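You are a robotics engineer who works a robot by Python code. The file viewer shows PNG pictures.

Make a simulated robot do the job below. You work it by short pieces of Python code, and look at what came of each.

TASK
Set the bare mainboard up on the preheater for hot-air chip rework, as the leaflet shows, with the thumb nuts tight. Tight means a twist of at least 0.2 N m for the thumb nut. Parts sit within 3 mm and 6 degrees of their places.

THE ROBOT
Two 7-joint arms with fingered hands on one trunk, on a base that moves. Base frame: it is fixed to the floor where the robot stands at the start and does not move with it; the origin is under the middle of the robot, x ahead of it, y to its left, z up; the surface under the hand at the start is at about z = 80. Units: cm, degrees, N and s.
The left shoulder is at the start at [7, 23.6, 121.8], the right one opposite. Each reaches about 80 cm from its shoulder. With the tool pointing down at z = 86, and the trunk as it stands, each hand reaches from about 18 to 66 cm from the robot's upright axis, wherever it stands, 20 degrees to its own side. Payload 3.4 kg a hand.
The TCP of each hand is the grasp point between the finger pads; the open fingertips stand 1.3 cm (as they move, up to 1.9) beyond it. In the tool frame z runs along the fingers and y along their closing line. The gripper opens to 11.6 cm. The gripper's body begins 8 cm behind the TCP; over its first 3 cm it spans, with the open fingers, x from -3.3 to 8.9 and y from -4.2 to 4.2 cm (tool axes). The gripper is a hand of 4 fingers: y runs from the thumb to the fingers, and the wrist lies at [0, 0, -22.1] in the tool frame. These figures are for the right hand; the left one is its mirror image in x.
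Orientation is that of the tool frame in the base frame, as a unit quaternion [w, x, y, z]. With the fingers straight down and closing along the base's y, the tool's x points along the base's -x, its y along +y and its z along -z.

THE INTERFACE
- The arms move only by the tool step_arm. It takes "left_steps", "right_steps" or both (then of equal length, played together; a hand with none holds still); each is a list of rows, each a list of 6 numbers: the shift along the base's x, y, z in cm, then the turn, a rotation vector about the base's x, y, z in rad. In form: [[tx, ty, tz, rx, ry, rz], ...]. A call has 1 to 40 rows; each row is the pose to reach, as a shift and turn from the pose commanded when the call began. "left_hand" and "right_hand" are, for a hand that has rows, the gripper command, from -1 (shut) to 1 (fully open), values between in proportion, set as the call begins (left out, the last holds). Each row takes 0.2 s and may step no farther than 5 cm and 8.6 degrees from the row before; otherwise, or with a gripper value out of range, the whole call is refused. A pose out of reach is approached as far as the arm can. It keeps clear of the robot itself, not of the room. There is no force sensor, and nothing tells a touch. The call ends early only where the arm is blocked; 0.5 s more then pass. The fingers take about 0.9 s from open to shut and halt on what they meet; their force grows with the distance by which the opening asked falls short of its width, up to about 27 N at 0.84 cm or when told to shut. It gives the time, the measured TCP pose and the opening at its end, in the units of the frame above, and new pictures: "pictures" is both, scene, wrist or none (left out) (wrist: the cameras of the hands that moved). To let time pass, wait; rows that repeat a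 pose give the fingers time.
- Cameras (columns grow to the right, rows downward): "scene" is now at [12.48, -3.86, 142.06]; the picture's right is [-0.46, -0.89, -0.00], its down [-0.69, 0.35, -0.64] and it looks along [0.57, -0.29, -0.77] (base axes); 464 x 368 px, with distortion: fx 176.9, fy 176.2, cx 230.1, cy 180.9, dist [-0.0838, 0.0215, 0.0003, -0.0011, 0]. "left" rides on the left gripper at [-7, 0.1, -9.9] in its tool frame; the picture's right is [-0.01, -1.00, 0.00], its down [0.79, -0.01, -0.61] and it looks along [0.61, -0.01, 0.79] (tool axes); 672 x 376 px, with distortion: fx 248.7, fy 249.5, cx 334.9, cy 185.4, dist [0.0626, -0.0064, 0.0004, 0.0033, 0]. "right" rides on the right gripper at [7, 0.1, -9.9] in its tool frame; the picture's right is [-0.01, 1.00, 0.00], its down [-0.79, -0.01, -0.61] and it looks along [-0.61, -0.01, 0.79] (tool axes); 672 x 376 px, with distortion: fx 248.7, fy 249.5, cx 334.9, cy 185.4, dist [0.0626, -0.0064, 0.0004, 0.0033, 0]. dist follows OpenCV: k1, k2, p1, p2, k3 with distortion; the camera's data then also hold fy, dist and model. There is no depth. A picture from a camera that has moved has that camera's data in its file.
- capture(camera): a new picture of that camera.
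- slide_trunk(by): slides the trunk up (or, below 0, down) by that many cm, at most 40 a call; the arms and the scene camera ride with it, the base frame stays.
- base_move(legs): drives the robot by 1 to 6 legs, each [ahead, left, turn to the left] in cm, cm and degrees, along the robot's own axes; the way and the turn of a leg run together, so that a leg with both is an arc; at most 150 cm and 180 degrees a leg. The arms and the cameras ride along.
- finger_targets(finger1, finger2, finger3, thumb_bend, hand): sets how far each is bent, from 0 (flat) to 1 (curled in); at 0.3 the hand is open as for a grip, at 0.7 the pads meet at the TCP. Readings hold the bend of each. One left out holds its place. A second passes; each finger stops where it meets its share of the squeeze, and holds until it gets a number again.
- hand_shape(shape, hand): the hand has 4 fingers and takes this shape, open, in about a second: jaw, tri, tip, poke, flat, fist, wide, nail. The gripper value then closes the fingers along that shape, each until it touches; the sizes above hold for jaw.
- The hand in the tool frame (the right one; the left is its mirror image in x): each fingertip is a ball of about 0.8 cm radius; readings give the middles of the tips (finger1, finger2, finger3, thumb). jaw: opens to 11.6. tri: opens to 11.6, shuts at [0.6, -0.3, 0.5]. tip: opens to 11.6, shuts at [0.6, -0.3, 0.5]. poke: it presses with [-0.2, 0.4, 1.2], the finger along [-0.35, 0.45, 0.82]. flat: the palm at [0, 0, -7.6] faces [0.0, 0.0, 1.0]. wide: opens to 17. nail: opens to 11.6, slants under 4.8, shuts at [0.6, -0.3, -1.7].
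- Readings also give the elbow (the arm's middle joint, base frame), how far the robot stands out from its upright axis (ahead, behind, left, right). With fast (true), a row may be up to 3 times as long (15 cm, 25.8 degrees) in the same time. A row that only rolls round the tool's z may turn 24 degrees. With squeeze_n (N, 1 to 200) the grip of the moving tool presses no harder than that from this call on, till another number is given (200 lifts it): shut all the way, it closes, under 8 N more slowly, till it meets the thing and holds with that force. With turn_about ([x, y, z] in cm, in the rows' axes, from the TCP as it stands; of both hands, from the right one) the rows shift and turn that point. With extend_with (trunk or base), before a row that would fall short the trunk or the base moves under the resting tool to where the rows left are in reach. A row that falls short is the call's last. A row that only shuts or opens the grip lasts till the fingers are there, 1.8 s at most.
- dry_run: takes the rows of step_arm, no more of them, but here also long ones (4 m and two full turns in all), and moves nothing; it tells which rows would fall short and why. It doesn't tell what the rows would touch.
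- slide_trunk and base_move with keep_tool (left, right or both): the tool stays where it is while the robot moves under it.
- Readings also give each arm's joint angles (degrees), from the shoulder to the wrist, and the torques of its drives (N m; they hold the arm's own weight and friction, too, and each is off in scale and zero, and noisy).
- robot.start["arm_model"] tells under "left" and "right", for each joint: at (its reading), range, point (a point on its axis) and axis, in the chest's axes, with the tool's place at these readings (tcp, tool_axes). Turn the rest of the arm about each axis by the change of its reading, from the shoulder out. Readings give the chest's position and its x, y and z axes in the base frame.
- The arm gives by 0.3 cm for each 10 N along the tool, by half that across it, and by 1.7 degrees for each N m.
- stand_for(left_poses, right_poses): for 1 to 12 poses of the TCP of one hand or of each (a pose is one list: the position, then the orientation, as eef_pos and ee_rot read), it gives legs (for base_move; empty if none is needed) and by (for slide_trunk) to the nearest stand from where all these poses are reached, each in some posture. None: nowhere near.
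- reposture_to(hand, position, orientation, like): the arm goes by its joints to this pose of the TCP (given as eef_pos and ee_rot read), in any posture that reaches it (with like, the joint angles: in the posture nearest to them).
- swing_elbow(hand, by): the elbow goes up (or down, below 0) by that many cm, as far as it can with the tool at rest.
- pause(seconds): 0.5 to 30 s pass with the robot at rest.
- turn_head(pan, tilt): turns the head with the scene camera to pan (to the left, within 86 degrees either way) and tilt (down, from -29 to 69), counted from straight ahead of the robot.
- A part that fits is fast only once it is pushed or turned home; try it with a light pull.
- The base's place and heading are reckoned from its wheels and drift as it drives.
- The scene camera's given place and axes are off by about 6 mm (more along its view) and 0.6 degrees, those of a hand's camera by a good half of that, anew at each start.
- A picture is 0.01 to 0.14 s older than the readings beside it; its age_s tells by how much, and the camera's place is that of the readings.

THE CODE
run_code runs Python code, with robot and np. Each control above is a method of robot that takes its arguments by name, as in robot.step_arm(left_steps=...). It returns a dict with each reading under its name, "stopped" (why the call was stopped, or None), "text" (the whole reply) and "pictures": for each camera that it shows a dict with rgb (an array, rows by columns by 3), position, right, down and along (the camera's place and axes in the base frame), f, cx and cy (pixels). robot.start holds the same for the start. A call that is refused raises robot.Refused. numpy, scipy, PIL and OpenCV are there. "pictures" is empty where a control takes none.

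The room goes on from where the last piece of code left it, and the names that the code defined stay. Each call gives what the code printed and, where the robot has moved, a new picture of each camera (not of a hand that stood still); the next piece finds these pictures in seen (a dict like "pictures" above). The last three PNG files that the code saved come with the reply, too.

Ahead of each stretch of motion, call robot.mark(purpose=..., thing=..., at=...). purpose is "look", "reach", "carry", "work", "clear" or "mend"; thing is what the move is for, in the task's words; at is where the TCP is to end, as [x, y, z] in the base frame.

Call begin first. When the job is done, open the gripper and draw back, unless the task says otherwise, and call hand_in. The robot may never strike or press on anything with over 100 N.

Request:
begin()

```text
The code runs in /workdir/runs/start0.
clock: 0.0
left_eef_pos: [41.1, -0.63, 113.57]
left_ee_rot: [0.001, 0.0, 1.0, 0.002]
left_gripper_width: 11.59
left_shape: jaw
left_bend: [0.3, 0.3, 0.3, 0.3]
left_fingertips: [[-1.86, 6.54, 0.49], [1.87, 6.61, 0.46], [1.85, -6.58, 0.46], [-1.88, -6.54, 0.51]]
left_joint angles: [97.9, 14.0, -74.0, 93.2, -81.1, 107.3, -8.4]
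left_joint torques: [11.34, 0.37, 5.44, 0.52, -0.03, 0.02, 0.27]
left_elbow: [33.72, 27.67, 126.61]
right_eef_pos: [34.27, -32.77, 108.31]
right_ee_rot: [-0.001, -0.001, 1.0, 0.001]
right_gripper_width: 11.6
right_shape: jaw
right_bend: [0.3, 0.3, 0.3, 0.3]
right_fingertips: [[1.94, 6.58, 0.56], [-1.85, 6.56, 0.46], [-1.86, -6.62, 0.48], [1.86, -6.57, 0.48]]
right_joint angles: [6.8, 105.4, 6.0, 129.6, -70.1, 89.9, 129.5]
right_joint torques: [5.71, 7.49, 5.0, -1.62, -0.02, 0.07, 0.03]
right_elbow: [8.87, -49.85, 129.81]
trunk travel left (down, up): [-72.5, 21.5]
robot x, y, heading: [-0.26, -0.27, 0.1]
stands out: [50.7, 26.3, 33.7, 57.4]
chest position: [0.33, -0.22, 121.93]
chest axes: [[1.0, 0.0, -0.0023], [0.0, 1.0, 0.0013], [0.0023, -0.0013, 1.0]]
head pan, tilt: [-27.1, 50.4]
at 0 s; pictures: scene, right, left
```

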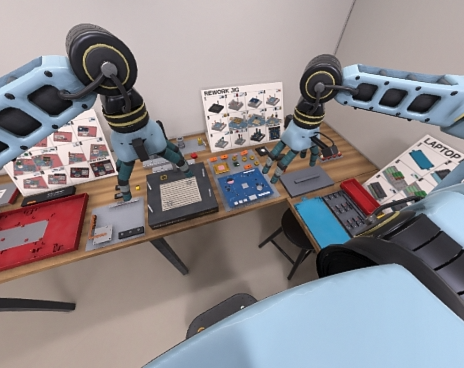

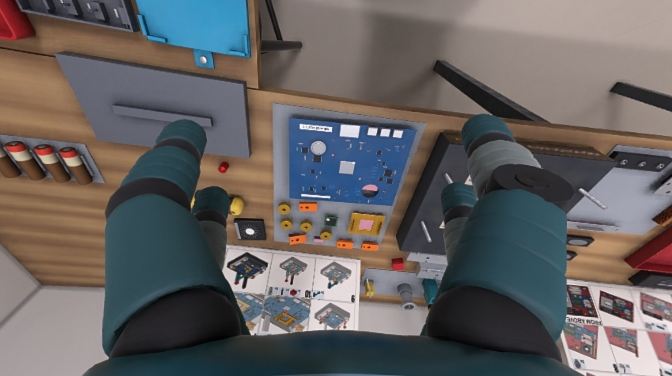

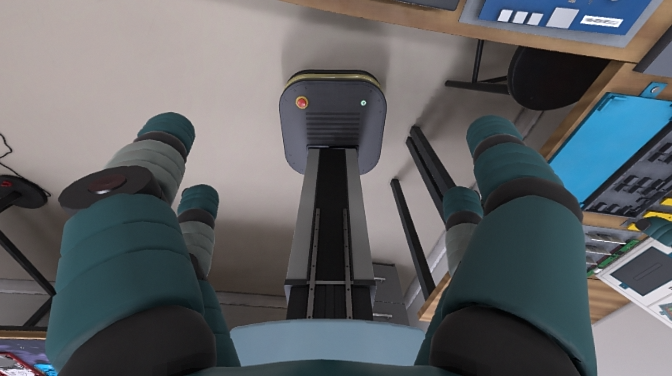

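```python
import numpy as np, cv2
from PIL import Image
print(robot.start.keys())
P=robot.start['pictures']
for k,v in P.items():
    print(k,{a:(b if a!='rgb' else b.shape) for a,b in v.items()})
def save(rgb,name,box=None,s=3):
    im=Image.fromarray(rgb)
    if box: im=im.crop(box)
    im=im.resize((int(im.width*s),int(im.height*s)),Image.LANCZOS)
    im.save(name)
save(P['scene']['rgb'],'a.png',(130,70,350,250),5)
save(np.ascontiguousarray(P['right']['rgb'][::-1,::-1]),'b.png',(180,20,480,300),4)
print(robot.start['arm_model'])
```

```text
dict_keys(['stopped', 'text', 'clock', 'left_eef_pos', 'left_ee_rot', 'left_gripper_width', 'left_shape', 'left_bend', 'left_fingertips', 'left_joint angles', 'left_joint torques', 'left_elbow', 'right_eef_pos', 'right_ee_rot', 'right_gripper_width', 'right_shape', 'right_bend', 'right_fingertips', 'right_joint angles', 'right_joint torques', 'right_elbow', 'trunk travel left (down, up)', 'robot x, y, heading', 'stands out', 'chest position', 'chest axes', 'head pan, tilt', 'pictures', 'arm_model'])
scene {'position': array([ 12.48,  -3.86, 142.06]), 'right': array([-4.56e-01, -8.90e-01, -1.00e-04]), 'down': array([-0.6873,  0.3522, -0.6352]), 'along': array([ 0.5654, -0.2895, -0.7723]), 'f': 176.9, 'cx': 230.1, 'cy': 180.9, 'fy': 176.2, 'dist': array([-0.0838,  0.0215,  0.0003, -0.0011,  0.    ]), 'model': 'radial', 'age_s': 0.014, 'rgb': (368, 464, 3)}
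right {'position': array([ 27.46, -32.6 , 118.06]), 'right': array([0.0087, 1.    , 0.002 ]), 'down': array([ 0.7954, -0.0082,  0.6061]), 'along': array([ 0.6061, -0.0036, -0.7955]), 'f': 248.7, 'cx': 334.9, 'cy': 185.4, 'fy': 249.5, 'dist': array([ 0.0626, -0.0064,  0.0004,  0.0033,  0.    ]), 'model': 'radial', 'age_s': 0.029, 'rgb': (376, 672, 3)}
left {'position': array([ 48.19,  -0.66, 123.41]), 'right': array([ 0.0094, -1.    , -0.0013]), 'down': array([-0.794 , -0.0082,  0.6079]), 'along': array([-0.6078, -0.0048, -0.7941]), 'f': 248.7, 'cx': 334.9, 'cy': 185.4, 'fy': 249.5, 'dist': array([ 0.0626, -0.0064,  0.0004,  0.0033,  0.    ]), 'model': 'radial', 'age_s': 0.023, 'rgb': (376, 672, 3)}
{'left': {'at': [97.92, 14.01, -74.02, 93.16, -81.05, 107.25, -8.43], 'range': [[-66.0, 170.0], [-23.0, 147.0], [-147.0, 147.0], [2.0, 144.0], [-164.0, 164.0], [-115.0, 115.0], [-172.0, 172.0]], 'point': [[6.72, 17.08, 0.0], [6.72, 23.77, -0.01], [14.61, 25.76, 1.11], [33.55, 27.72, 4.58], [37.67, 19.1, 7.92], [40.54, -0.39, 14.07], [40.56, -0.4, 8.57]], 'axis': [[0.0, -1.0, 0.0013], [-0.1401, 0.0013, 0.9901], [-0.9607, -0.2423, -0.1356], [0.2007, -0.2683, -0.9422], [-0.1386, 0.9443, -0.2984], [0.9892, 0.1464, 0.0039], [-0.0042, 0.0014, 1.0]], 'slides': [False, False, False, False, False, False, False], 'tcp': [40.63, -0.42, -8.07], 'tool_axes': [[-1.0, 0.0001, -0.0042], [0.0001, 1.0, -0.0013], [0.0042, -0.0014, -1.0]]}, 'right': {'at': [6.81, 105.4, 5.95, 129.64, -70.08, 89.9, 129.49], 'range': [[-66.0, 170.0], [-23.0, 147.0], [-147.0, 147.0], [2.0, 144.0], [-164.0, 164.0], [-115.0, 115.0], [-172.0, 172.0]], 'point': [[6.72, -16.76, 0.05], [6.72, -23.45, 0.06], [6.46, -31.36, 2.23], [8.64, -49.73, 7.93], [17.85, -45.63, 8.91], [33.77, -32.49, 8.91], [33.79, -32.5, 3.41]], 'axis':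 [[0.0, -1.0, 0.0013], [-0.9927, -0.0002, -0.1208], [-0.0321, -0.9638, 0.2649], [-0.2188, 0.2653, 0.939], [0.7715, 0.6363, 0.0], [-0.6363, 0.7715, -0.0034], [0.0036, -0.0015, -1.0]], 'slides': [False, False, False, False, False, False, False], 'tcp': [33.85, -32.53, -13.23], 'tool_axes': [[-1.0, -0.0004, -0.0036], [-0.0004, 1.0, -0.0015], [0.0036, -0.0015, -1.0]]}}
at 0 s; pictures: a.png, b.png
```

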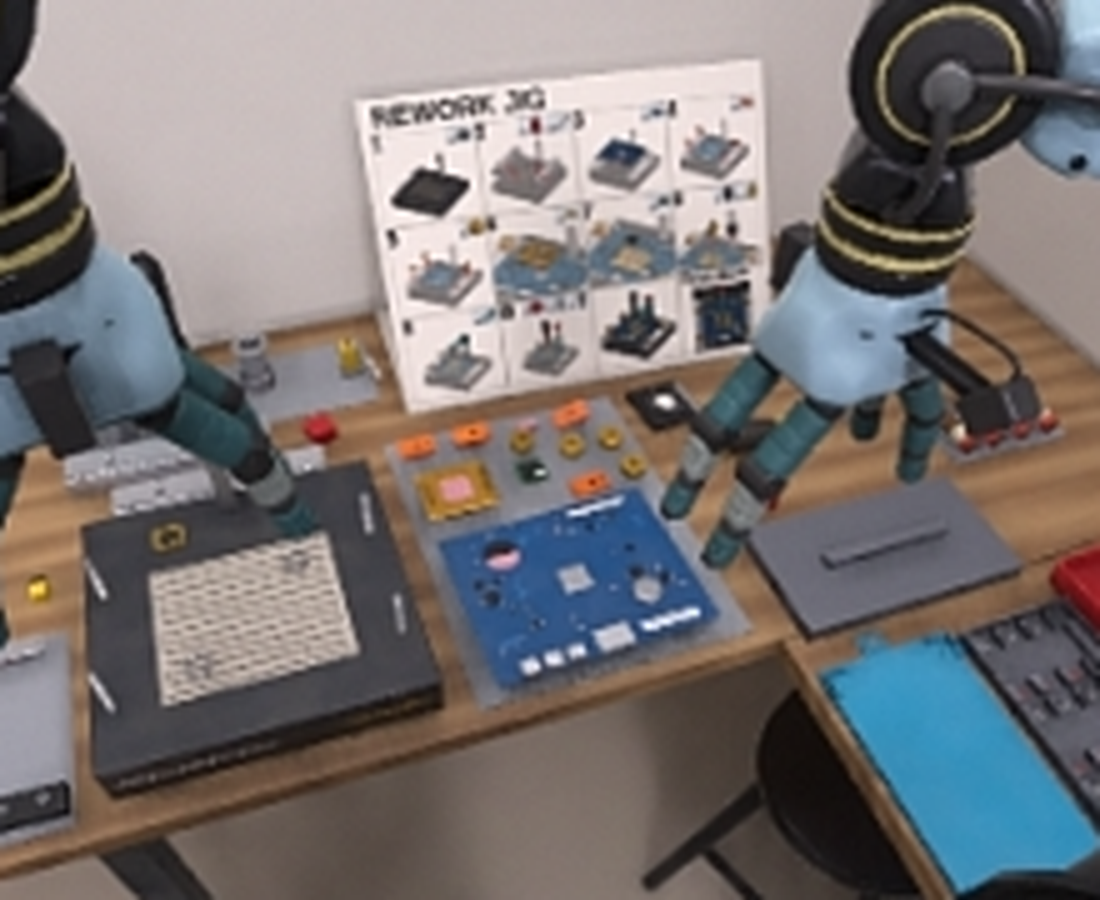

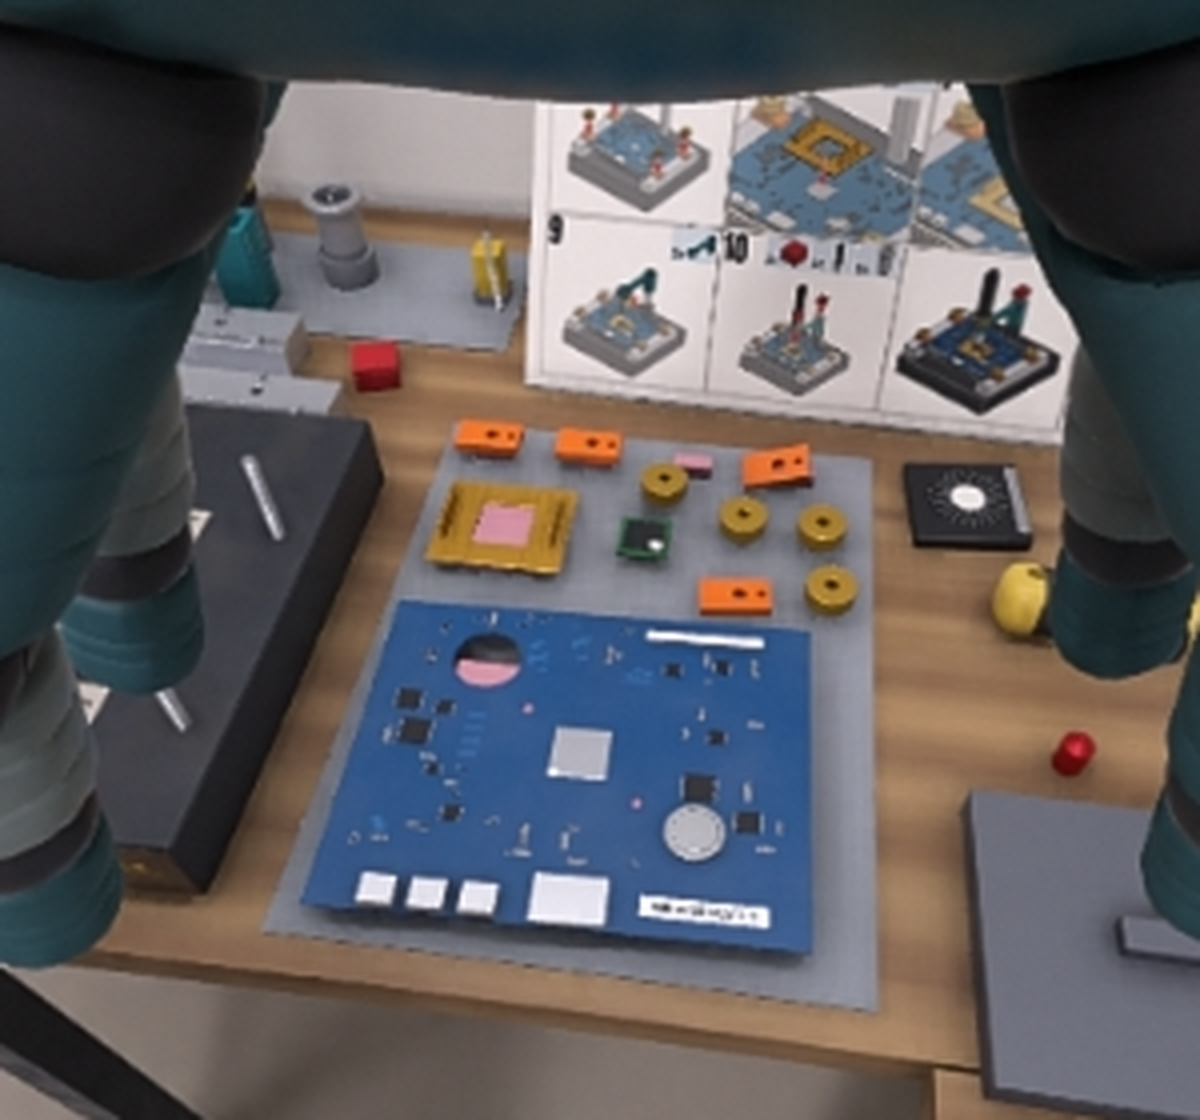

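```python
from scipy.spatial.transform import Rotation as Rot
def K(c): return np.array([[c['f'],0,c['cx']],[0,c['fy'],c['cy']],[0,0,1.]])
def Rc(c): return np.stack([c['right'],c['down'],c['along']],1)
def ray(c,uv):
    p=cv2.undistortPointsIter(np.array(uv,float).reshape(-1,1,2),K(c),np.array(c['dist'],float),None,None,(3,50,1e-9)).reshape(-1,2)
    d=np.c_[p,np.ones(len(p))]@Rc(c).T
    return d/np.linalg.norm(d,axis=1)[:,None]
def onz(c,uv,z):
    d=ray(c,uv); o=np.array(c['position'])
    return o+d*((z-o[2])/d[:,2])[:,None]
def proj(c,X):
    X=np.array(X,float).reshape(-1,3); q=(X-np.array(c['position']))@Rc(c)
    return cv2.projectPoints(q,np.zeros(3),np.zeros(3),K(c),np.array(c['dist'],float))[0].reshape(-1,2)
def tri(obs):
    A=np.zeros((3,3));b=np.zeros(3);L=[]
    for c,uv in obs:
        d=ray(c,uv)[0];o=np.array(c['position']);M=np.eye(3)-np.outer(d,d);A+=M;b+=M@o;L.append((M,o))
    X=np.linalg.solve(A,b)
    return X,[round(float(np.linalg.norm(M@(X-o))),2) for M,o in L]
np.set_printoptions(precision=2,suppress=True,linewidth=160)
S0=P['scene'];R0=P['right']
def sa(x,y): return (130+x/5-.5,70+y/5-.5)
def rb(x,y): return (671-(180+x/4-.5),375-(20+y/4-.5))
for n,a,b in [('leaf BL',(408,412),(527,383)),('mat FL',(484,708),(265,932)),('mat FR',(750,630),(877,1008)),('board BL',(441,541),(400,602)),('board FR',(718,615),(812,950)),('redcube',(320,427),(375,362)),('pre FR top',(440,680),(175,850)),('pre BR top',(368,461),(367,422)),('nut',(632,464),(831,585)),('nozzle',(250,345),(333,195))]:
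    print(n,*tri([(S0,sa(*a)),(R0,rb(*b))]))
for n,a in [('leaf BR',(770,352)),('edge',(0,865)),('edge',(780,640)),('preFL',(105,790))]:
    print(n,onz(S0,sa(*a),80))
def ortho(c,z,x0,x1,y0,y1,s=10):
    xs=np.arange(x1,x0,-1/s); ys=np.arange(y1,y0,-1/s)
    X,Y=np.meshgrid(xs,ys,indexing='ij')
    uv=proj(c,np.c_[X.ravel(),Y.ravel(),np.full(X.size,z)]).reshape(*X.shape,2).astype(np.float32)
    return cv2.remap(c['rgb'],uv[...,0],uv[...,1],cv2.INTER_CUBIC)
Image.fromarray(ortho(S0,80,10,110,-90,40,8)).save('a.png')
```

```text
leaf BL [ 79.37 -26.97  80.4 ] [0.26, 0.26]
mat FL [ 43.99 -18.47  80.74] [0.27, 0.27]
mat FR [ 40.76 -42.13  80.23] [0.16, 0.16]
board BL [ 59.77 -22.02  82.53] [0.34, 0.34]
board FR [ 42.45 -39.65  81.83] [0.22, 0.22]
redcube [ 80.38 -17.77  81.23] [0.32, 0.32]
pre FR top [ 45.86 -15.73  84.16] [0.31, 0.31]
pre BR top [ 70.2  -19.43  84.66] [0.21, 0.21]
nut [ 61.46 -43.09  81.38] [0.16, 0.16]
nozzle [ 91.34 -14.56  85.5 ] [0.19, 0.19]
leaf BR [[ 71.09 -68.14  80.  ]]
edge [[48.71 18.5  80.  ]]
edge [[ 39.   -43.92  80.  ]]
preFL [[51.23 10.23 80.  ]]
at 0 s; pictures: a.png
```

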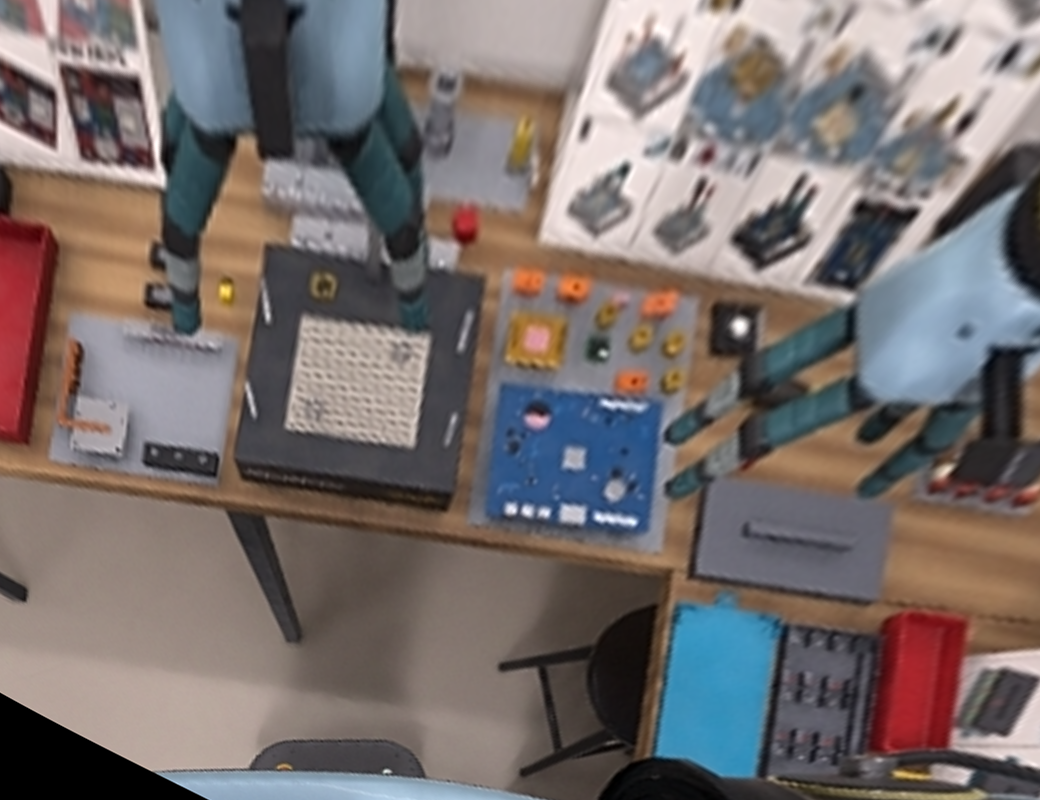

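```python
L0=P['left']
a=ortho(L0,0,-50,110,-90,70,5); b=ortho(S0,0,-50,110,-90,70,5)
im=np.concatenate([a,b],1).copy()
for off in (0,800):
    for x in range(-40,110,20):
        cv2.line(im,(off,int((110-x)*5)),(off+800,int((110-x)*5)),(255,255,0),1);cv2.putText(im,str(x),(off+2,int((110-x)*5)),0,.5,(255,0,0),1)
    for y in range(-80,70,20):
        cv2.line(im,(off+int((70-y)*5),0),(off+int((70-y)*5),800),(255,255,0),1);cv2.putText(im,str(y),(off+int((70-y)*5),12),0,.5,(255,0,0),1)
Image.fromarray(im).save('a.png')
print(onz(L0,[(285,85),(380,85),(283,160),(383,165),(333,72)],20))
print(onz(L0,[(285,85),(380,85),(283,160),(383,165),(333,72)],25))
print(tri([(L0,(302,102)),(S0,(200,329))]))
# leaflet plane
for n,a in [('TL',(355,97)),('TR',(762,58))]:
    d=ray(S0,sa(*a))[0];o=S0['position']
    for z in (105,110,115): print(n,o+d*(z-o[2])/d[2])
print(tri([(S0,sa(408,325)),(R0,rb(556,228))]),tri([(S0,sa(510,313)),(R0,rb(737,248))]))
```

```text
[[ 18.9   19.07  20.  ]
 [ 19.19 -18.63  20.  ]
 [-15.75  24.06  20.  ]
 [-18.14 -24.76  20.  ]
 [ 23.85   0.03  20.  ]]
[[ 20.32  18.12  25.  ]
 [ 20.59 -17.76  25.  ]
 [-12.66  22.86  25.  ]
 [-14.94 -23.59  25.  ]
 [ 25.03  -0.01  25.  ]]
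(array([15.59, 11.55, 29.4 ]), [0.04, 0.04])
TL [ 99.17 -31.78 105.  ]
TL [ 87.48 -28.01 110.  ]
TL [ 75.78 -24.25 115.  ]
TR [ 89.37 -74.83 105.  ]
TR [ 78.99 -65.25 110.  ]
TR [ 68.62 -55.68 115.  ]
(array([ 83.08, -29.18,  88.14]), [0.36, 0.36]) (array([ 80.04, -39.22,  88.46]), [0.2, 0.2])
at 0 s; pictures: a.png
```

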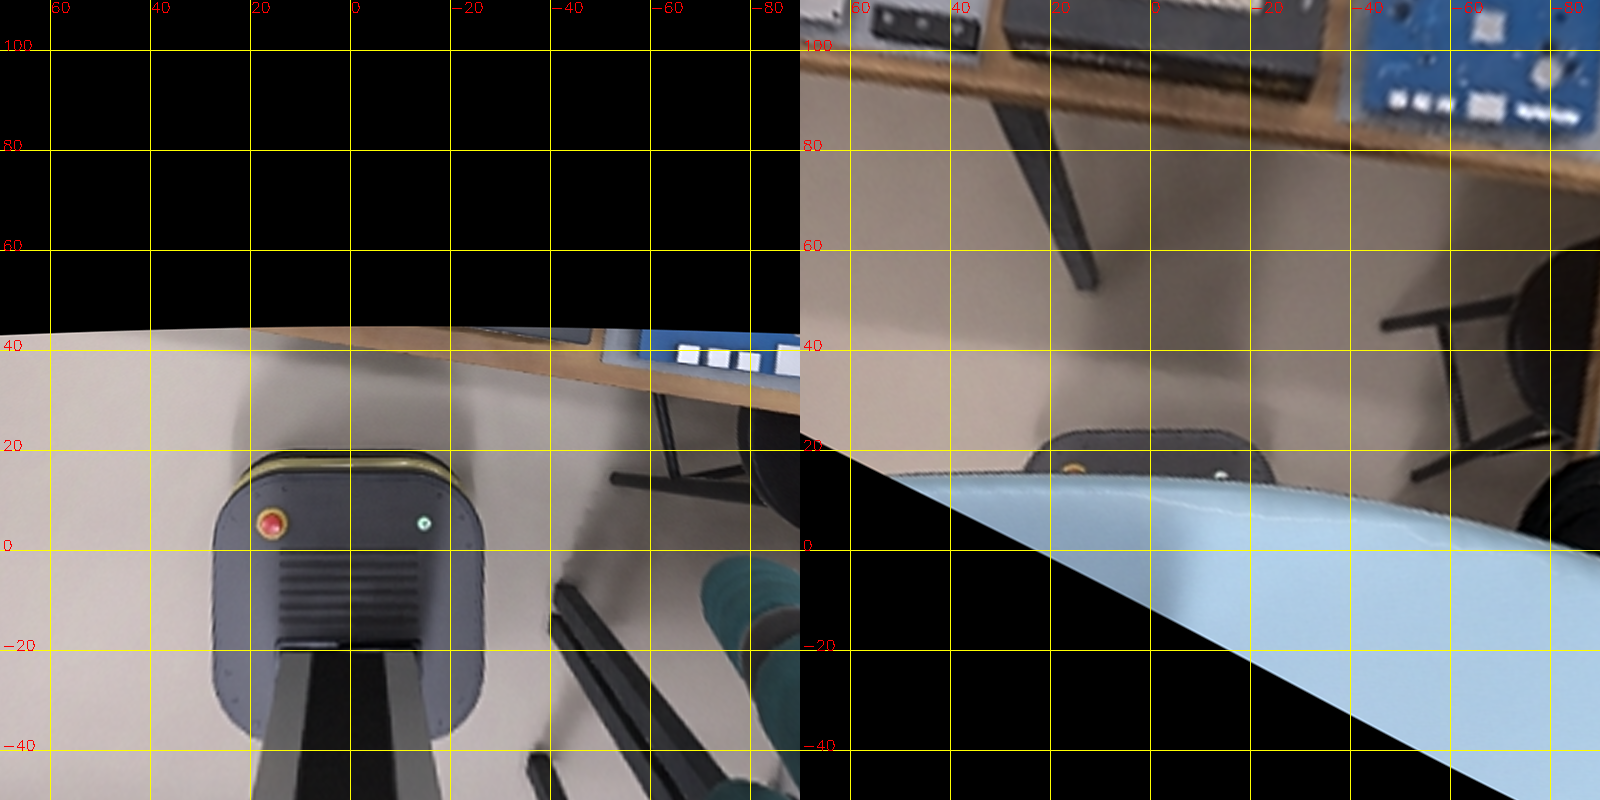

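```python
robot.mark(purpose="reach",thing="bench with the preheater",at=[50,-50,108])
r=robot.base_move(legs=[[21.5,-9.5,-9]])
print(r['text'])
```

```text
clock: 2.3
left_eef_pos: [61.15, -18.7, 113.46]
left_ee_rot: [-0.002, 0.08, 0.997, 0.002]
left_gripper_width: 11.59
left_shape: jaw
left_bend: [0.3, 0.3, 0.3, 0.3]
left_fingertips: [[-1.86, 6.54, 0.49], [1.87, 6.61, 0.46], [1.85, -6.58, 0.46], [-1.88, -6.54, 0.51]]
left_joint angles: [97.9, 13.9, -74.1, 93.0, -81.1, 107.3, -8.5]
left_joint torques: [11.55, 0.77, 5.7, 0.64, 0.12, 0.06, 0.25]
left_elbow: [58.41, 10.19, 126.38]
right_eef_pos: [49.28, -49.26, 108.42]
right_ee_rot: [-0.001, 0.079, 0.997, 0.002]
right_gripper_width: 11.6
right_shape: jaw
right_bend: [0.3, 0.3, 0.3, 0.3]
right_fingertips: [[1.94, 6.58, 0.56], [-1.85, 6.56, 0.46], [-1.86, -6.62, 0.48], [1.86, -6.57, 0.48]]
right_joint angles: [6.7, 105.4, 6.0, 129.5, -70.0, 89.9, 129.4]
right_joint torques: [6.24, 7.94, 5.14, -1.36, 0.09, 0.15, 0.04]
right_elbow: [21.39, -62.23, 129.51]
trunk travel left (down, up): [-72.5, 21.5]
robot x, y, heading: [20.32, -11.15, -9.1]
stands out: [50.9, 26.3, 33.6, 57.5]
chest position: [20.91, -11.49, 121.79]
chest axes: [[0.9873, -0.1591, -0.0034], [0.1591, 0.9873, 0.002], [0.0031, -0.0025, 1.0]]
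head pan, tilt: [-27.1, 50.4]
at 2 s; pictures: scene, right, left
```

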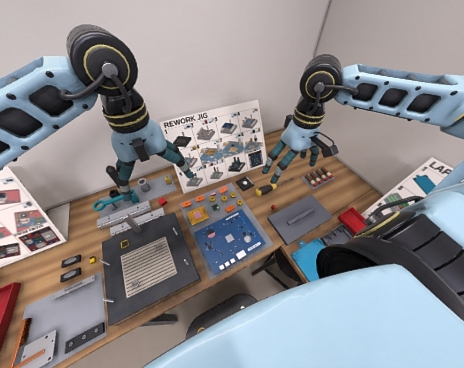

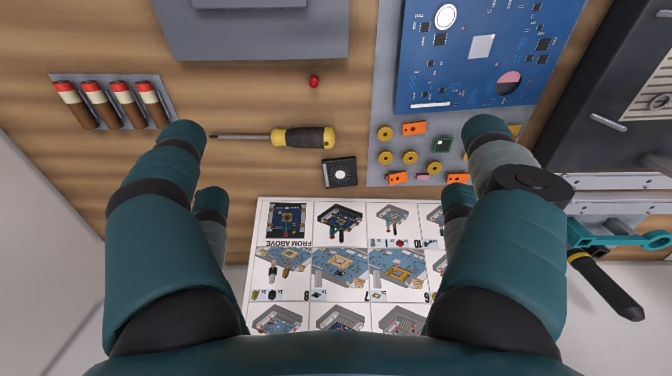

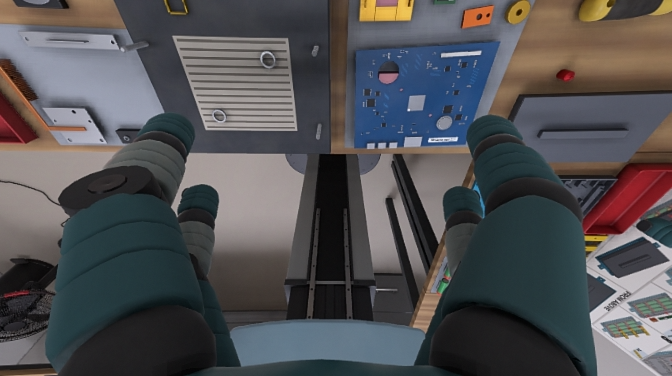

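```python
S1,R1,L1=seen['scene'],seen['right'],seen['left']
save(S1['rgb'],'a.png',(80,90,290,330),5)
save(np.ascontiguousarray(R1['rgb'][::-1,::-1]),'b.png',(0,20,450,300),3)
save(L1['rgb'],'c.png',(0,0,560,170),3)
last=r
```

```text
at 2 s; pictures: a.png, b.png, c.png
```

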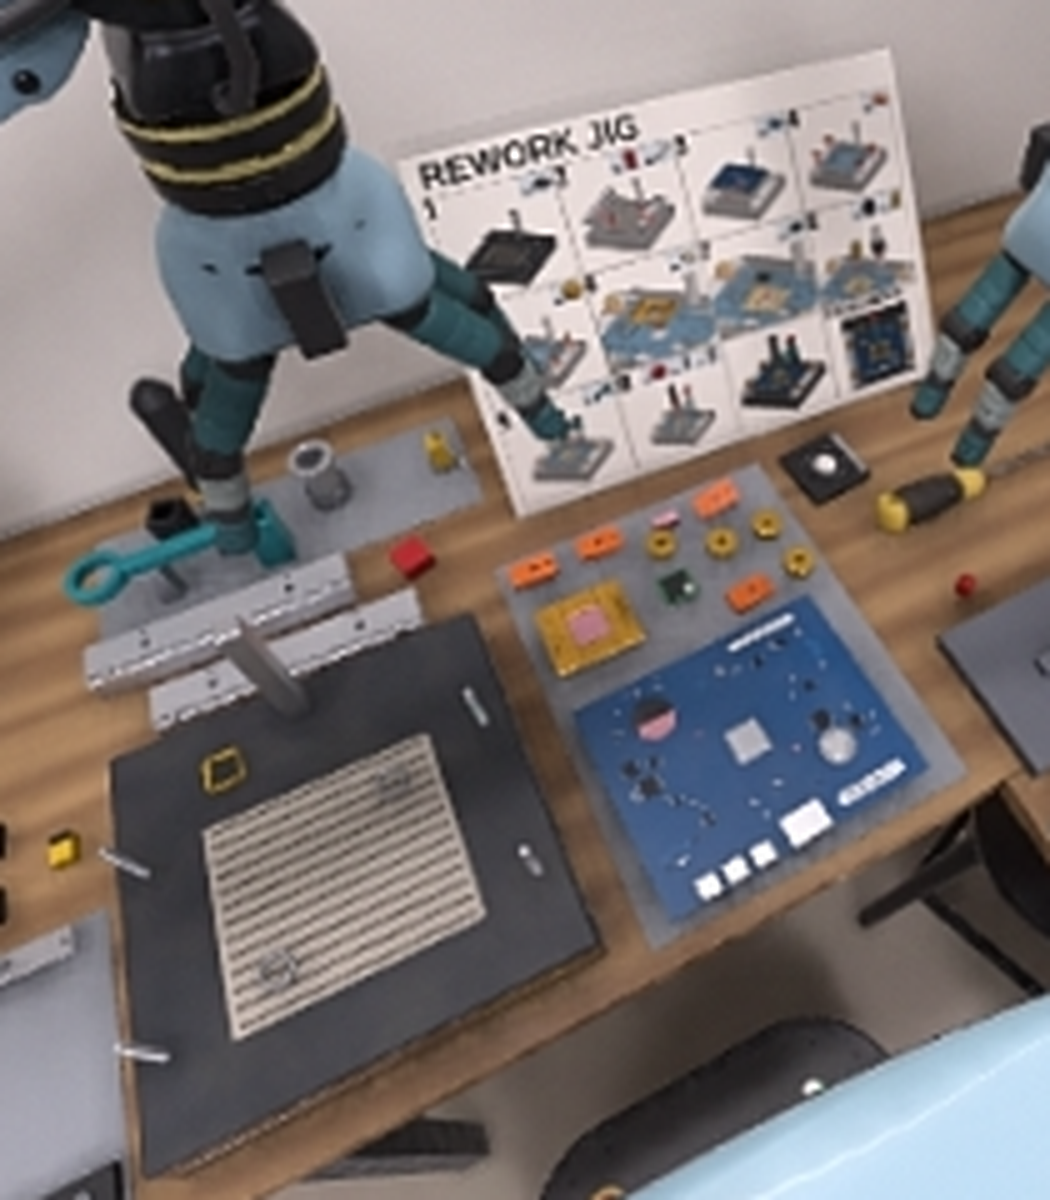

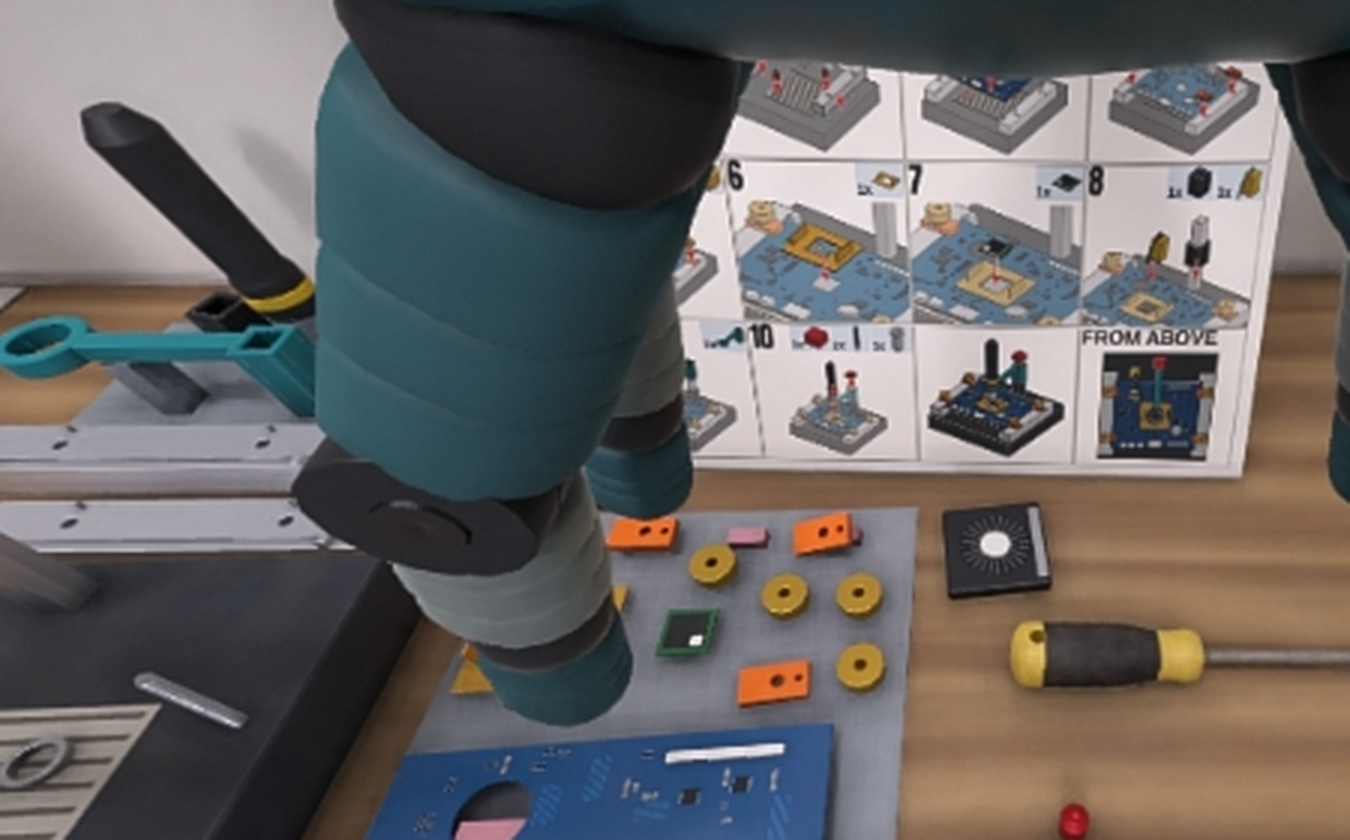

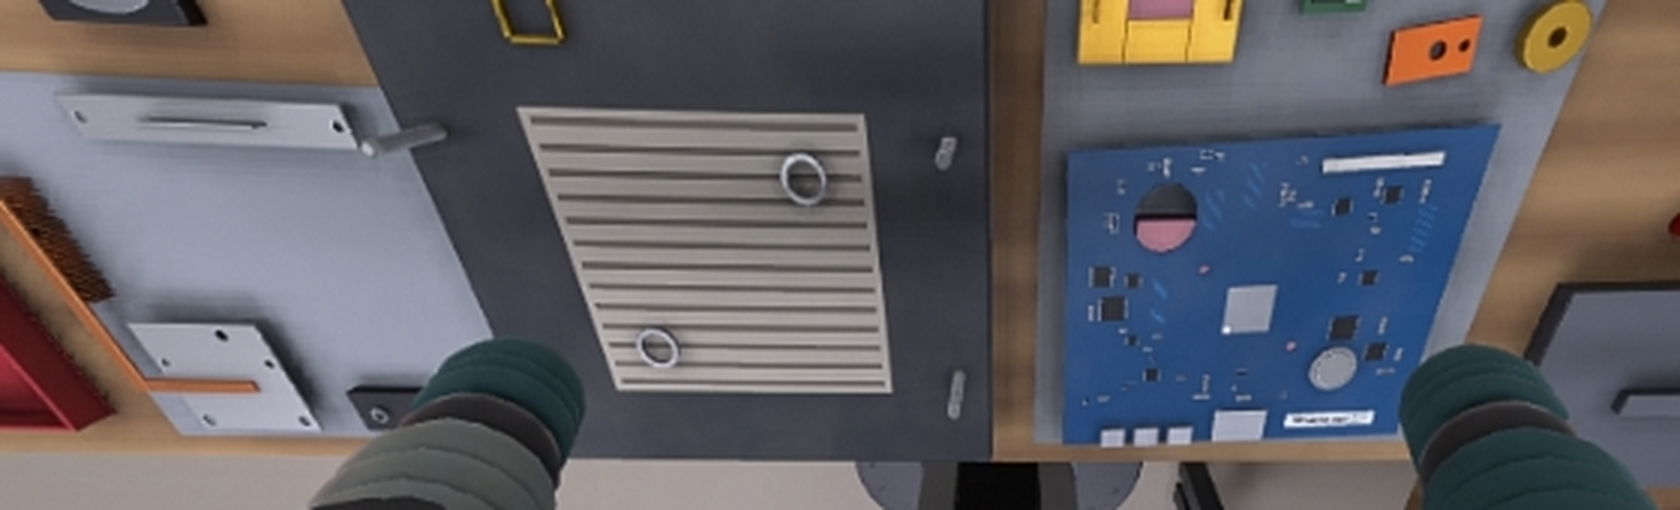

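```python
def cr(box,s):
    return lambda x,y:(box[0]+x/s-.5,box[1]+y/s-.5)
s1=cr((80,90),5)
def r1(x,y): return (671-(x/3-.5),375-(20+y/3-.5))
for n,o in [('TL',[(S0,sa(355,97)),(S1,s1(397,160))]),('TR',[(S0,sa(762,58)),(S1,s1(888,48))]),('BL',[(S0,sa(408,412)),(S1,s1(520,517)),(R0,rb(527,383))]),('8',[(S0,sa(678,200)),(S1,s1(811,220)),(R1,r1(1097,180))]),('6',[(S0,sa(492,225)),(S1,s1(590,280)),(R1,r1(737,178))]),('wandtop',[(S1,s1(155,397)),(R1,r1(103,118))])]:
    print(n,*tri(o))
print(onz(R1,r1(1242,477),80.2),onz(R1,r1(700,466),80.2))
def q2R(q): return Rot.from_quat([q[1],q[2],q[3],q[0]])
def R2q(R):
    q=R.as_quat(); return [q[3],q[0],q[1],q[2]]
# camera in the tool frame
CT={}
for h,c in (('right',R1),('left',L1)):
    Rt=q2R(r[h+'_ee_rot']).as_matrix(); CT[h]=(Rt.T@(c['position']-np.array(r[h+'_eef_pos'])),Rt.T@Rc(c)); print(CT[h])
for h,c in (('right',R0),('left',L0)):
    Rt=q2R(robot.start[h+'_ee_rot']).as_matrix(); print((Rt.T@(c['position']-np.array(robot.start[h+'_eef_pos'])),Rt.T@Rc(c)))
print(repr(r['right_eef_pos']),repr(r['right_ee_rot']))
```

```text
TL [ 91.86 -29.51 108.05] [0.09, 0.09]
TR [ 85.51 -70.97 106.84] [0.24, 0.24]
BL [ 79.52 -27.01  80.32] [0.23, 0.07, 0.29]
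8 [ 81.68 -59.85  95.48] [0.12, 0.18, 0.15]
6 [ 85.52 -39.93  95.59] [0.11, 0.39, 0.42]
wandtop [93.12 -7.38 96.38] [0.0, 0.0]
[[ 70.83 -68.29  80.2 ]] [[ 77.94 -33.24  80.2 ]]
(array([ 6.99,  0.1 , -9.79]), array([[-0.01, -0.8 , -0.61],
       [ 1.  , -0.01, -0.01],
       [-0.  , -0.61,  0.8 ]]))
(array([-6.92,  0.12, -9.83]), array([[-0.01,  0.8 ,  0.6 ],
       [-1.  , -0.01, -0.  ],
       [ 0.  , -0.6 ,  0.8 ]]))
(array([ 6.83,  0.2 , -9.74]), array([[-0.01, -0.79, -0.61],
       [ 1.  , -0.01, -0.01],
       [-0.  , -0.61,  0.79]]))
(array([-7.11,  0.01, -9.83]), array([[-0.01,  0.79,  0.61],
       [-1.  , -0.01, -0.01],
       [-0.  , -0.61,  0.79]]))
[49.28, -49.26, 108.42] [-0.001, 0.079, 0.997, 0.002]
at 2 s; pictures: none, as the robot has not moved
```

```python
WO=np.array([20.32,-11.15,0]); WR=Rot.from_euler('z',-9.1,degrees=True)
def toW(p): return WR.inv().apply(np.array(p,float)-WO)
def toB(p): return WR.apply(np.array(p,float))+WO
def camW(c):
    d=dict(c); d['position']=toW(c['position'])
    for k in ('right','down','along'): d[k]=WR.inv().apply(np.array(c[k],float))
    return d
def poseW(r,h): return toW(r[h+'_eef_pos']), WR.inv()*q2R(r[h+'_ee_rot'])
DOWN=Rot.from_matrix(np.diag([-1.,1,-1]))
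def ori(yaw=0,pitch=0,roll=0):
    # pitch>0: fingers lean toward the tool's -x side (ahead at yaw 0)
    return Rot.from_euler('z',yaw,degrees=True)*Rot.from_euler('y',-pitch,degrees=True)*Rot.from_euler('x',roll,degrees=True)*DOWN
CMD={h:[poseW(r,h)[0],ori()] for h in ('left','right')}
LOG=[]
def rows_for(h,wps,v=4.0,w=8.0,n=None):
    p0,R0_=CMD[h]; p,R=p0,R0_; out=[]
    for wp in wps:
        q=np.array(wp[0],float); Q=wp[1] if len(wp)>1 and wp[1] is not None else R
        vv=wp[2] if len(wp)>2 else v
        rv=(Q*R.inv()).as_rotvec()
        k=int(max(1,np.ceil(np.linalg.norm(q-p)/vv-1e-6),np.ceil(np.degrees(np.linalg.norm(rv))/w-1e-6)))
        for i in range(1,k+1):
            out.append((p+(q-p)*i/k,Rot.from_rotvec(rv*i/k)*R))
        p,R=q,Q
    return out
def enc(h,poses):
    p0,R0_=CMD[h]
    return [list(map(float,np.r_[WR.apply(p-p0),WR.apply((R*R0_.inv()).as_rotvec())])) for p,R in poses]
def show(r,hs=('left','right')):
    for h in hs:
        p,R=poseW(r,h); e=np.degrees((R*CMD[h][1].inv()).as_rotvec())
        print(h,'pos',p,'err',p-CMD[h][0],'rot err',e,'w',r[h+'_gripper_width'],'bend',r[h+'_bend'],'J',r[h+'_joint angles'])
def go(right=None,left=None,v=4.0,w=8.0,pics=None,quiet=False,**kw):
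    global last
    ps={h:rows_for(h,x,v,w) for h,x in (('right',right),('left',left)) if x is not None}
    n=max(len(x) for x in ps.values())
    for h in ps: ps[h]=ps[h]+[ps[h][-1]]*(n-len(ps[h]))
    for i in range(0,n,40):
        a={h+'_steps':enc(h,ps[h][i:i+40]) for h in ps}
        if pics and i+40>=n: a['pictures']=pics
        r=robot.step_arm(**a,**kw); last=r
        for h in ps: CMD[h]=list(ps[h][i:i+40][-1])
        if r['stopped']:
            print('STOPPED',r['stopped']); print(r['text']); break
    LOG.append((r,{h:list(CMD[h]) for h in CMD}))
    if not quiet: show(r,list(ps))
    return r
def dry(h,wps):
    ps=rows_for(h,wps,15,25)
    t=robot.dry_run(**{h+'_steps':enc(h,ps)}); print(t['text'])
def mark(p,t,at): robot.mark(purpose=p,thing=t,at=[float(x) for x in toB(at)])
def cap(name):
    c=camW(robot.capture(camera=name)['pictures'][name]); return c
LBL,LBR,LTL=toW([79.5,-27,80.3]),toW([70.8,-68.3,80.2]),toW([91.9,-29.5,108])
lu=(LBR-LBL)/np.linalg.norm(LBR-LBL); lv=LTL-LBL; lv-=lu*(lv@lu); lv/=np.linalg.norm(lv); ln=np.cross(lu,lv)
print(LBL,LBR,LTL,lu,lv,ln)
def leafpose(u,v,d):
    R=ori(np.degrees(np.arctan2(-ln[1],-ln[0])),28)
    cam=LBL+lu*u+lv*v+ln*d
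    return cam-R.apply([7,0.1,-9.9]),R
for u in (36,26,16,6): print(leafpose(u,15.5,19)[0])
dry('right',[leafpose(u,15.5,19) for u in (33,21,9)])
```

```text
[60.94 -6.29 80.3 ] [ 58.88 -48.45  80.2 ] [ 73.58  -6.8  108.  ] [-0.05 -1.   -0.  ] [ 0.41 -0.02  0.91] [-0.91  0.04  0.42]
[ 59.16 -42.39  96.75]
[ 59.65 -32.4   96.78]
[ 60.14 -22.41  96.8 ]
[ 60.63 -12.42  96.82]
right hand would fall short: row 4 (row 4: joint 1, 2 at its end (1 is at the shoulder); short by 3.1 cm and 0.0 degrees; another posture of the arm reaches the last pose; with extend_with the robot looks for a place from which the rows are in reach)
right fingertips at the last pose, as now bent (base frame): [[77.3, -29.0, 95.5], [80.6, -29.7, 97.3], [77.9, -42.6, 97.3], [74.6, -41.9, 95.5]]
at 2 s; pictures: scene
```

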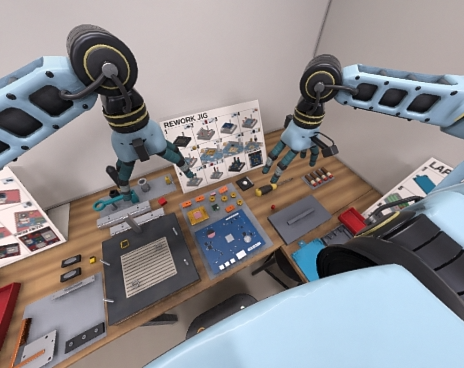

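```python
from scipy.optimize import least_squares
AM=robot.start['arm_model']
def fkc(h,q):
    m=AM[h]; R=np.eye(3); t=np.zeros(3); pts=[]
    for i in range(7):
        a=np.array(m['axis'][i]); a=a/np.linalg.norm(a); p=np.array(m['point'][i])
        pts.append(R@p+t)
        Ri=Rot.from_rotvec(a*np.radians(q[i]-m['at'][i])).as_matrix()
        t=R@(p-Ri@p)+t; R=R@Ri
    return R@np.array(m['tcp'])+t, R@np.array(m['tool_axes']).T, np.array(pts)
def fk(h,q,dz=0,r=None):
    r=r or last
    C=WR.inv().as_matrix()@np.array(r['chest axes']).T; o=toW(r['chest position'])+[0,0,dz]
    p,R,pts=fkc(h,q); return C@p+o,C@R,pts@C.T+o
for h in ('left','right'):
    p,R,pts=fk(h,last[h+'_joint angles']); print(p,poseW(last,h)[0],pts[3],toW(last[h+'_elbow']))
def ik(h,p,R,q0,dz=0,wq=0.002):
    rg=np.array(AM[h]['range']); q0=np.clip(q0,rg[:,0]+1e-3,rg[:,1]-1e-3)
    def f(q):
        a,B,_=fk(h,q,dz); return np.r_[a-p,20*(Rot.from_matrix(B)*R.inv()).as_rotvec(),wq*(q-q0)]
    s=least_squares(f,q0,bounds=(rg[:,0],rg[:,1])); return s.x,np.linalg.norm(s.fun[:6])
rng=np.random.default_rng(0)
def sols(h,p,R,dz=0,n=30):
    rg=np.array(AM[h]['range']); out=[]
    for i in range(n):
        q,e=ik(h,p,R,rng.uniform(rg[:,0],rg[:,1]),dz,1e-4)
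        if e<0.05: out.append((np.min(np.minimum(q-rg[:,0],rg[:,1]-q)),q,fk(h,q,dz)[2][3]))
    out.sort(key=lambda x:-x[0]); return out
for u in (36,6):
    for m,q,e in sols('right',*leafpose(u,15.5,19))[:8]: print(round(m),q,e)
    print()
for m,q,e in sols('right',np.array([40,0,90.]),ori())[:8]: print(round(m),q,e)
```

```text
[ 41.27  -0.7  113.53] [ 41.51  -1.   113.46] [ 34.24  27.38 126.3 ] [ 34.24  27.1  126.38]
[ 34.43 -32.8  108.38] [ 34.62 -33.05 108.42] [  9.27 -50.   129.59] [  9.14 -50.27 129.51]
50 [ 56.86  67.17 -56.78  87.87  67.66 -65.35 -68.41] [ 18.9  -47.98 116.05]
34 [ 33.12  50.2  -16.27  87.87  48.92 -81.39 -78.69] [ 19.51 -44.2  108.07]
33 [  33.14   50.23  -16.31   87.84 -131.04   81.37  101.3 ] [ 19.51 -44.21 108.09]
31 [ 31.91  47.06 -12.28  87.87  45.83 -83.56 -80.71] [ 19.76 -43.31 107.03]
30 [  31.93   47.1   -12.34   87.84 -134.12   83.53   99.3 ] [ 19.76 -43.32 107.05]
10 [  30.82   27.58    7.14   87.84 -154.28   93.97   84.91] [ 22.08 -36.68 102.53]
6 [ 110.35  -14.31  126.11   87.82  -82.57  -50.75 -166.08] [ 33.32 -19.21 129.58]
6 [-60.34 117.11  40.34  87.87  91.72 -42.39 -63.27] [ 20.67 -47.22 126.83]

47 [ 90.47  32.03 -99.9   90.29  64.02 -68.08 -21.81] [ 32.01 -35.83 121.45]
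39 [  96.54   30.74 -107.9    90.29   68.47  -63.63  -19.67] [ 32.17 -35.36 123.71]
23 [ 52.24  22.01 -48.5   90.29  31.31 -92.04 -43.55] [ 29.16 -31.97 107.23]
19 [  77.71   32.32  -83.27   90.27 -125.15   76.55  152.93] [ 31.46 -35.94 116.83]
19 [  78.64   32.41  -84.48   90.27 -124.47   75.96  153.35] [ 31.51 -35.97 117.17]
16 [ 38.83   4.46 -25.28  90.29   7.47 -98.69 -62.34] [ 26.49 -24.61 102.07]
13 [  93.82   31.41 -104.29   90.26 -113.53   65.68  159.37] [ 32.11 -35.6  122.69]
13 [  93.96   31.38 -104.48   90.26 -113.43   65.58  159.42] [ 32.11 -35.59 122.74]

38 [  92.21   15.37 -109.07  100.17   88.74  -71.46   -5.39] [ 34.44 -28.36 121.85]
27 [ 103.19   10.42 -120.36  100.17   99.16  -60.75   -6.2 ] [ 34.29 -26.24 126.58]
8 [  49.11   13.06  -64.89  100.15 -128.6   107.26  161.87] [ 28.69 -27.36 104.85]
3 [  42.53    9.56  -58.12  100.18   43.51 -112.18  -22.91] [ 26.93 -25.84 102.61]
2 [  65.74   17.86  -81.95  100.15 -112.75   94.15  169.76] [ 32.01 -29.4  111.06]
2 [  41.72    9.04  -57.26  100.15 -137.57  112.78  156.38] [ 26.69 -25.62 102.34]
2 [ 112.86    3.58 -130.39  100.14  -68.8    50.4   170.37] [ 33.34 -23.25 130.7 ]
0 [  38.58    6.92  -54.01  100.16 -141.94  115.    153.52] [ 25.73 -24.69 101.36]
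at 2 s; pictures: none, as the robot has not moved
```

```python
def repost(h,p,R,like):
    global last
    r=robot.reposture_to(hand=h,position=[float(x) for x in toB(p)],orientation=[float(x) for x in R2q(WR*R)],like=[float(x) for x in like])
    last=r; CMD[h]=[np.array(p,float),R]; print(r['stopped']); show(r,[h]); return r
p,R=leafpose(35.5,15.5,19)
pi=np.array([39,-40,106.])
q,e=ik('right',pi,R,np.array([40,70,-50,110,70,-65,-68.])); print(q,e,fk('right',q)[2][3])
q0=np.array(last['right_joint angles'])
for t in np.linspace(0,1,9): print(fk('right',q0+(q-q0)*t)[0])
```

```text
[ 57.53 115.92 -55.39 136.71  88.37 -58.83 -58.28] 0.0011680200903476455 [ -0.1  -49.33 128.42]
[ 34.43 -32.8  108.38]
[ 34.73 -23.81 110.09]
[ 36.98 -17.57 115.25]
[ 41.45 -16.05 121.38]
[ 46.85 -19.63 125.46]
[ 50.87 -26.77 125.27]
[ 51.3  -34.46 120.5 ]
[ 47.13 -39.48 112.98]
[ 39. -40. 106.]
at 2 s; pictures: none, as the robot has not moved
```

```python
pi=np.array([50,-42,101.])
for m,q,e in sols('right',pi,R)[:6]: print(round(m),q,e)
q,e=ik('right',pi,R,np.array([35,70,-35,110,62,-70,-72.])); print(q,e,fk('right',q)[2][3])
for t in np.linspace(0,1,9): print(fk('right',q0+(q-q0)*t)[0])
```

```text
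31 [ -25.9    92.62   22.47  112.57 -102.95   61.09  120.31] [ 10.72 -50.98 122.71]
31 [  99.14   88.95 -101.35  112.57 -104.25   63.03  119.78] [ 10.67 -51.   121.73]
31 [   6.63   80.15   -3.18  112.57 -110.14   71.72  116.87] [ 10.71 -50.62 117.28]
31 [  46.43   88.63  -48.    112.57 -104.9    64.02  119.49] [ 10.65 -50.99 121.23]
31 [ 111.41   88.88 -113.76  112.59   75.87  -62.81  -60.13] [ 10.67 -51.   121.84]
31 [ 96.33  88.97 -98.51 112.59  75.7  -63.07 -60.21] [ 10.66 -51.   121.7 ]
[ 33.54  88.23 -34.82 112.6   74.77 -64.48 -60.62] 0.0007122555640095568 [ 10.64 -50.99 120.99]
[ 34.43 -32.8  108.38]
[ 36.77 -23.98 110.31]
[ 41.06 -18.62 116.22]
[ 47.08 -18.72 122.83]
[ 53.46 -23.95 126.49]
[ 58.26 -31.81 124.92]
[ 59.66 -38.91 118.29]
[ 56.78 -42.57 109.1 ]
[ 50. -42. 101.]
at 2 s; pictures: none, as the robot has not moved
```

```python
q,e=ik('right',pi,R,np.array([5,70,5,112,62,-78,-68.])); print(q,e,fk('right',q)[2][3])
p,R=leafpose(34.5,15.5,19)
mark('look','leaflet',p)
repost('right',pi,R,q)
r=go(right=[(p,R)])
LF=[cap('right')]
def leafimg(c,u0,u1,v0,v1,s):
    us=np.arange(u0,u1,1/s); vs=np.arange(v1,v0,-1/s); V,U=np.meshgrid(vs,us,indexing='ij')
    X=LBL+U[...,None]*lu+V[...,None]*lv
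    uv=proj(c,X.reshape(-1,3)).reshape(*U.shape,2).astype(np.float32)
    return cv2.remap(c['rgb'],uv[...,0],uv[...,1],cv2.INTER_LANCZOS4)
Image.fromarray(leafimg(LF[0],20,44,0,31,45)).save('a.png')
```

```text
[  6.49  69.83   2.87 112.59  63.5  -80.36 -66.95] 0.00014911482978850548 [ 11.2  -49.42 112.84]
None
right pos [ 50.02 -41.96 100.97] err [ 0.02  0.04 -0.03] rot err [-0.03 -0.16  0.11] w 11.61 bend [0.3, 0.3, 0.3, 0.3] J [6.0, 71.3, 2.4, 113.0, 64.3, -79.1, -66.0]
right pos [ 59.19 -40.84  96.82] err [-0.04  0.05  0.06] rot err [ 0.02  0.07 -0.11] w 11.61 bend [0.3, 0.3, 0.3, 0.3] J [35.0, 52.8, -21.9, 90.3, 51.0, -80.0, -74.0]
at 8 s; pictures: scene, right, a.png
```

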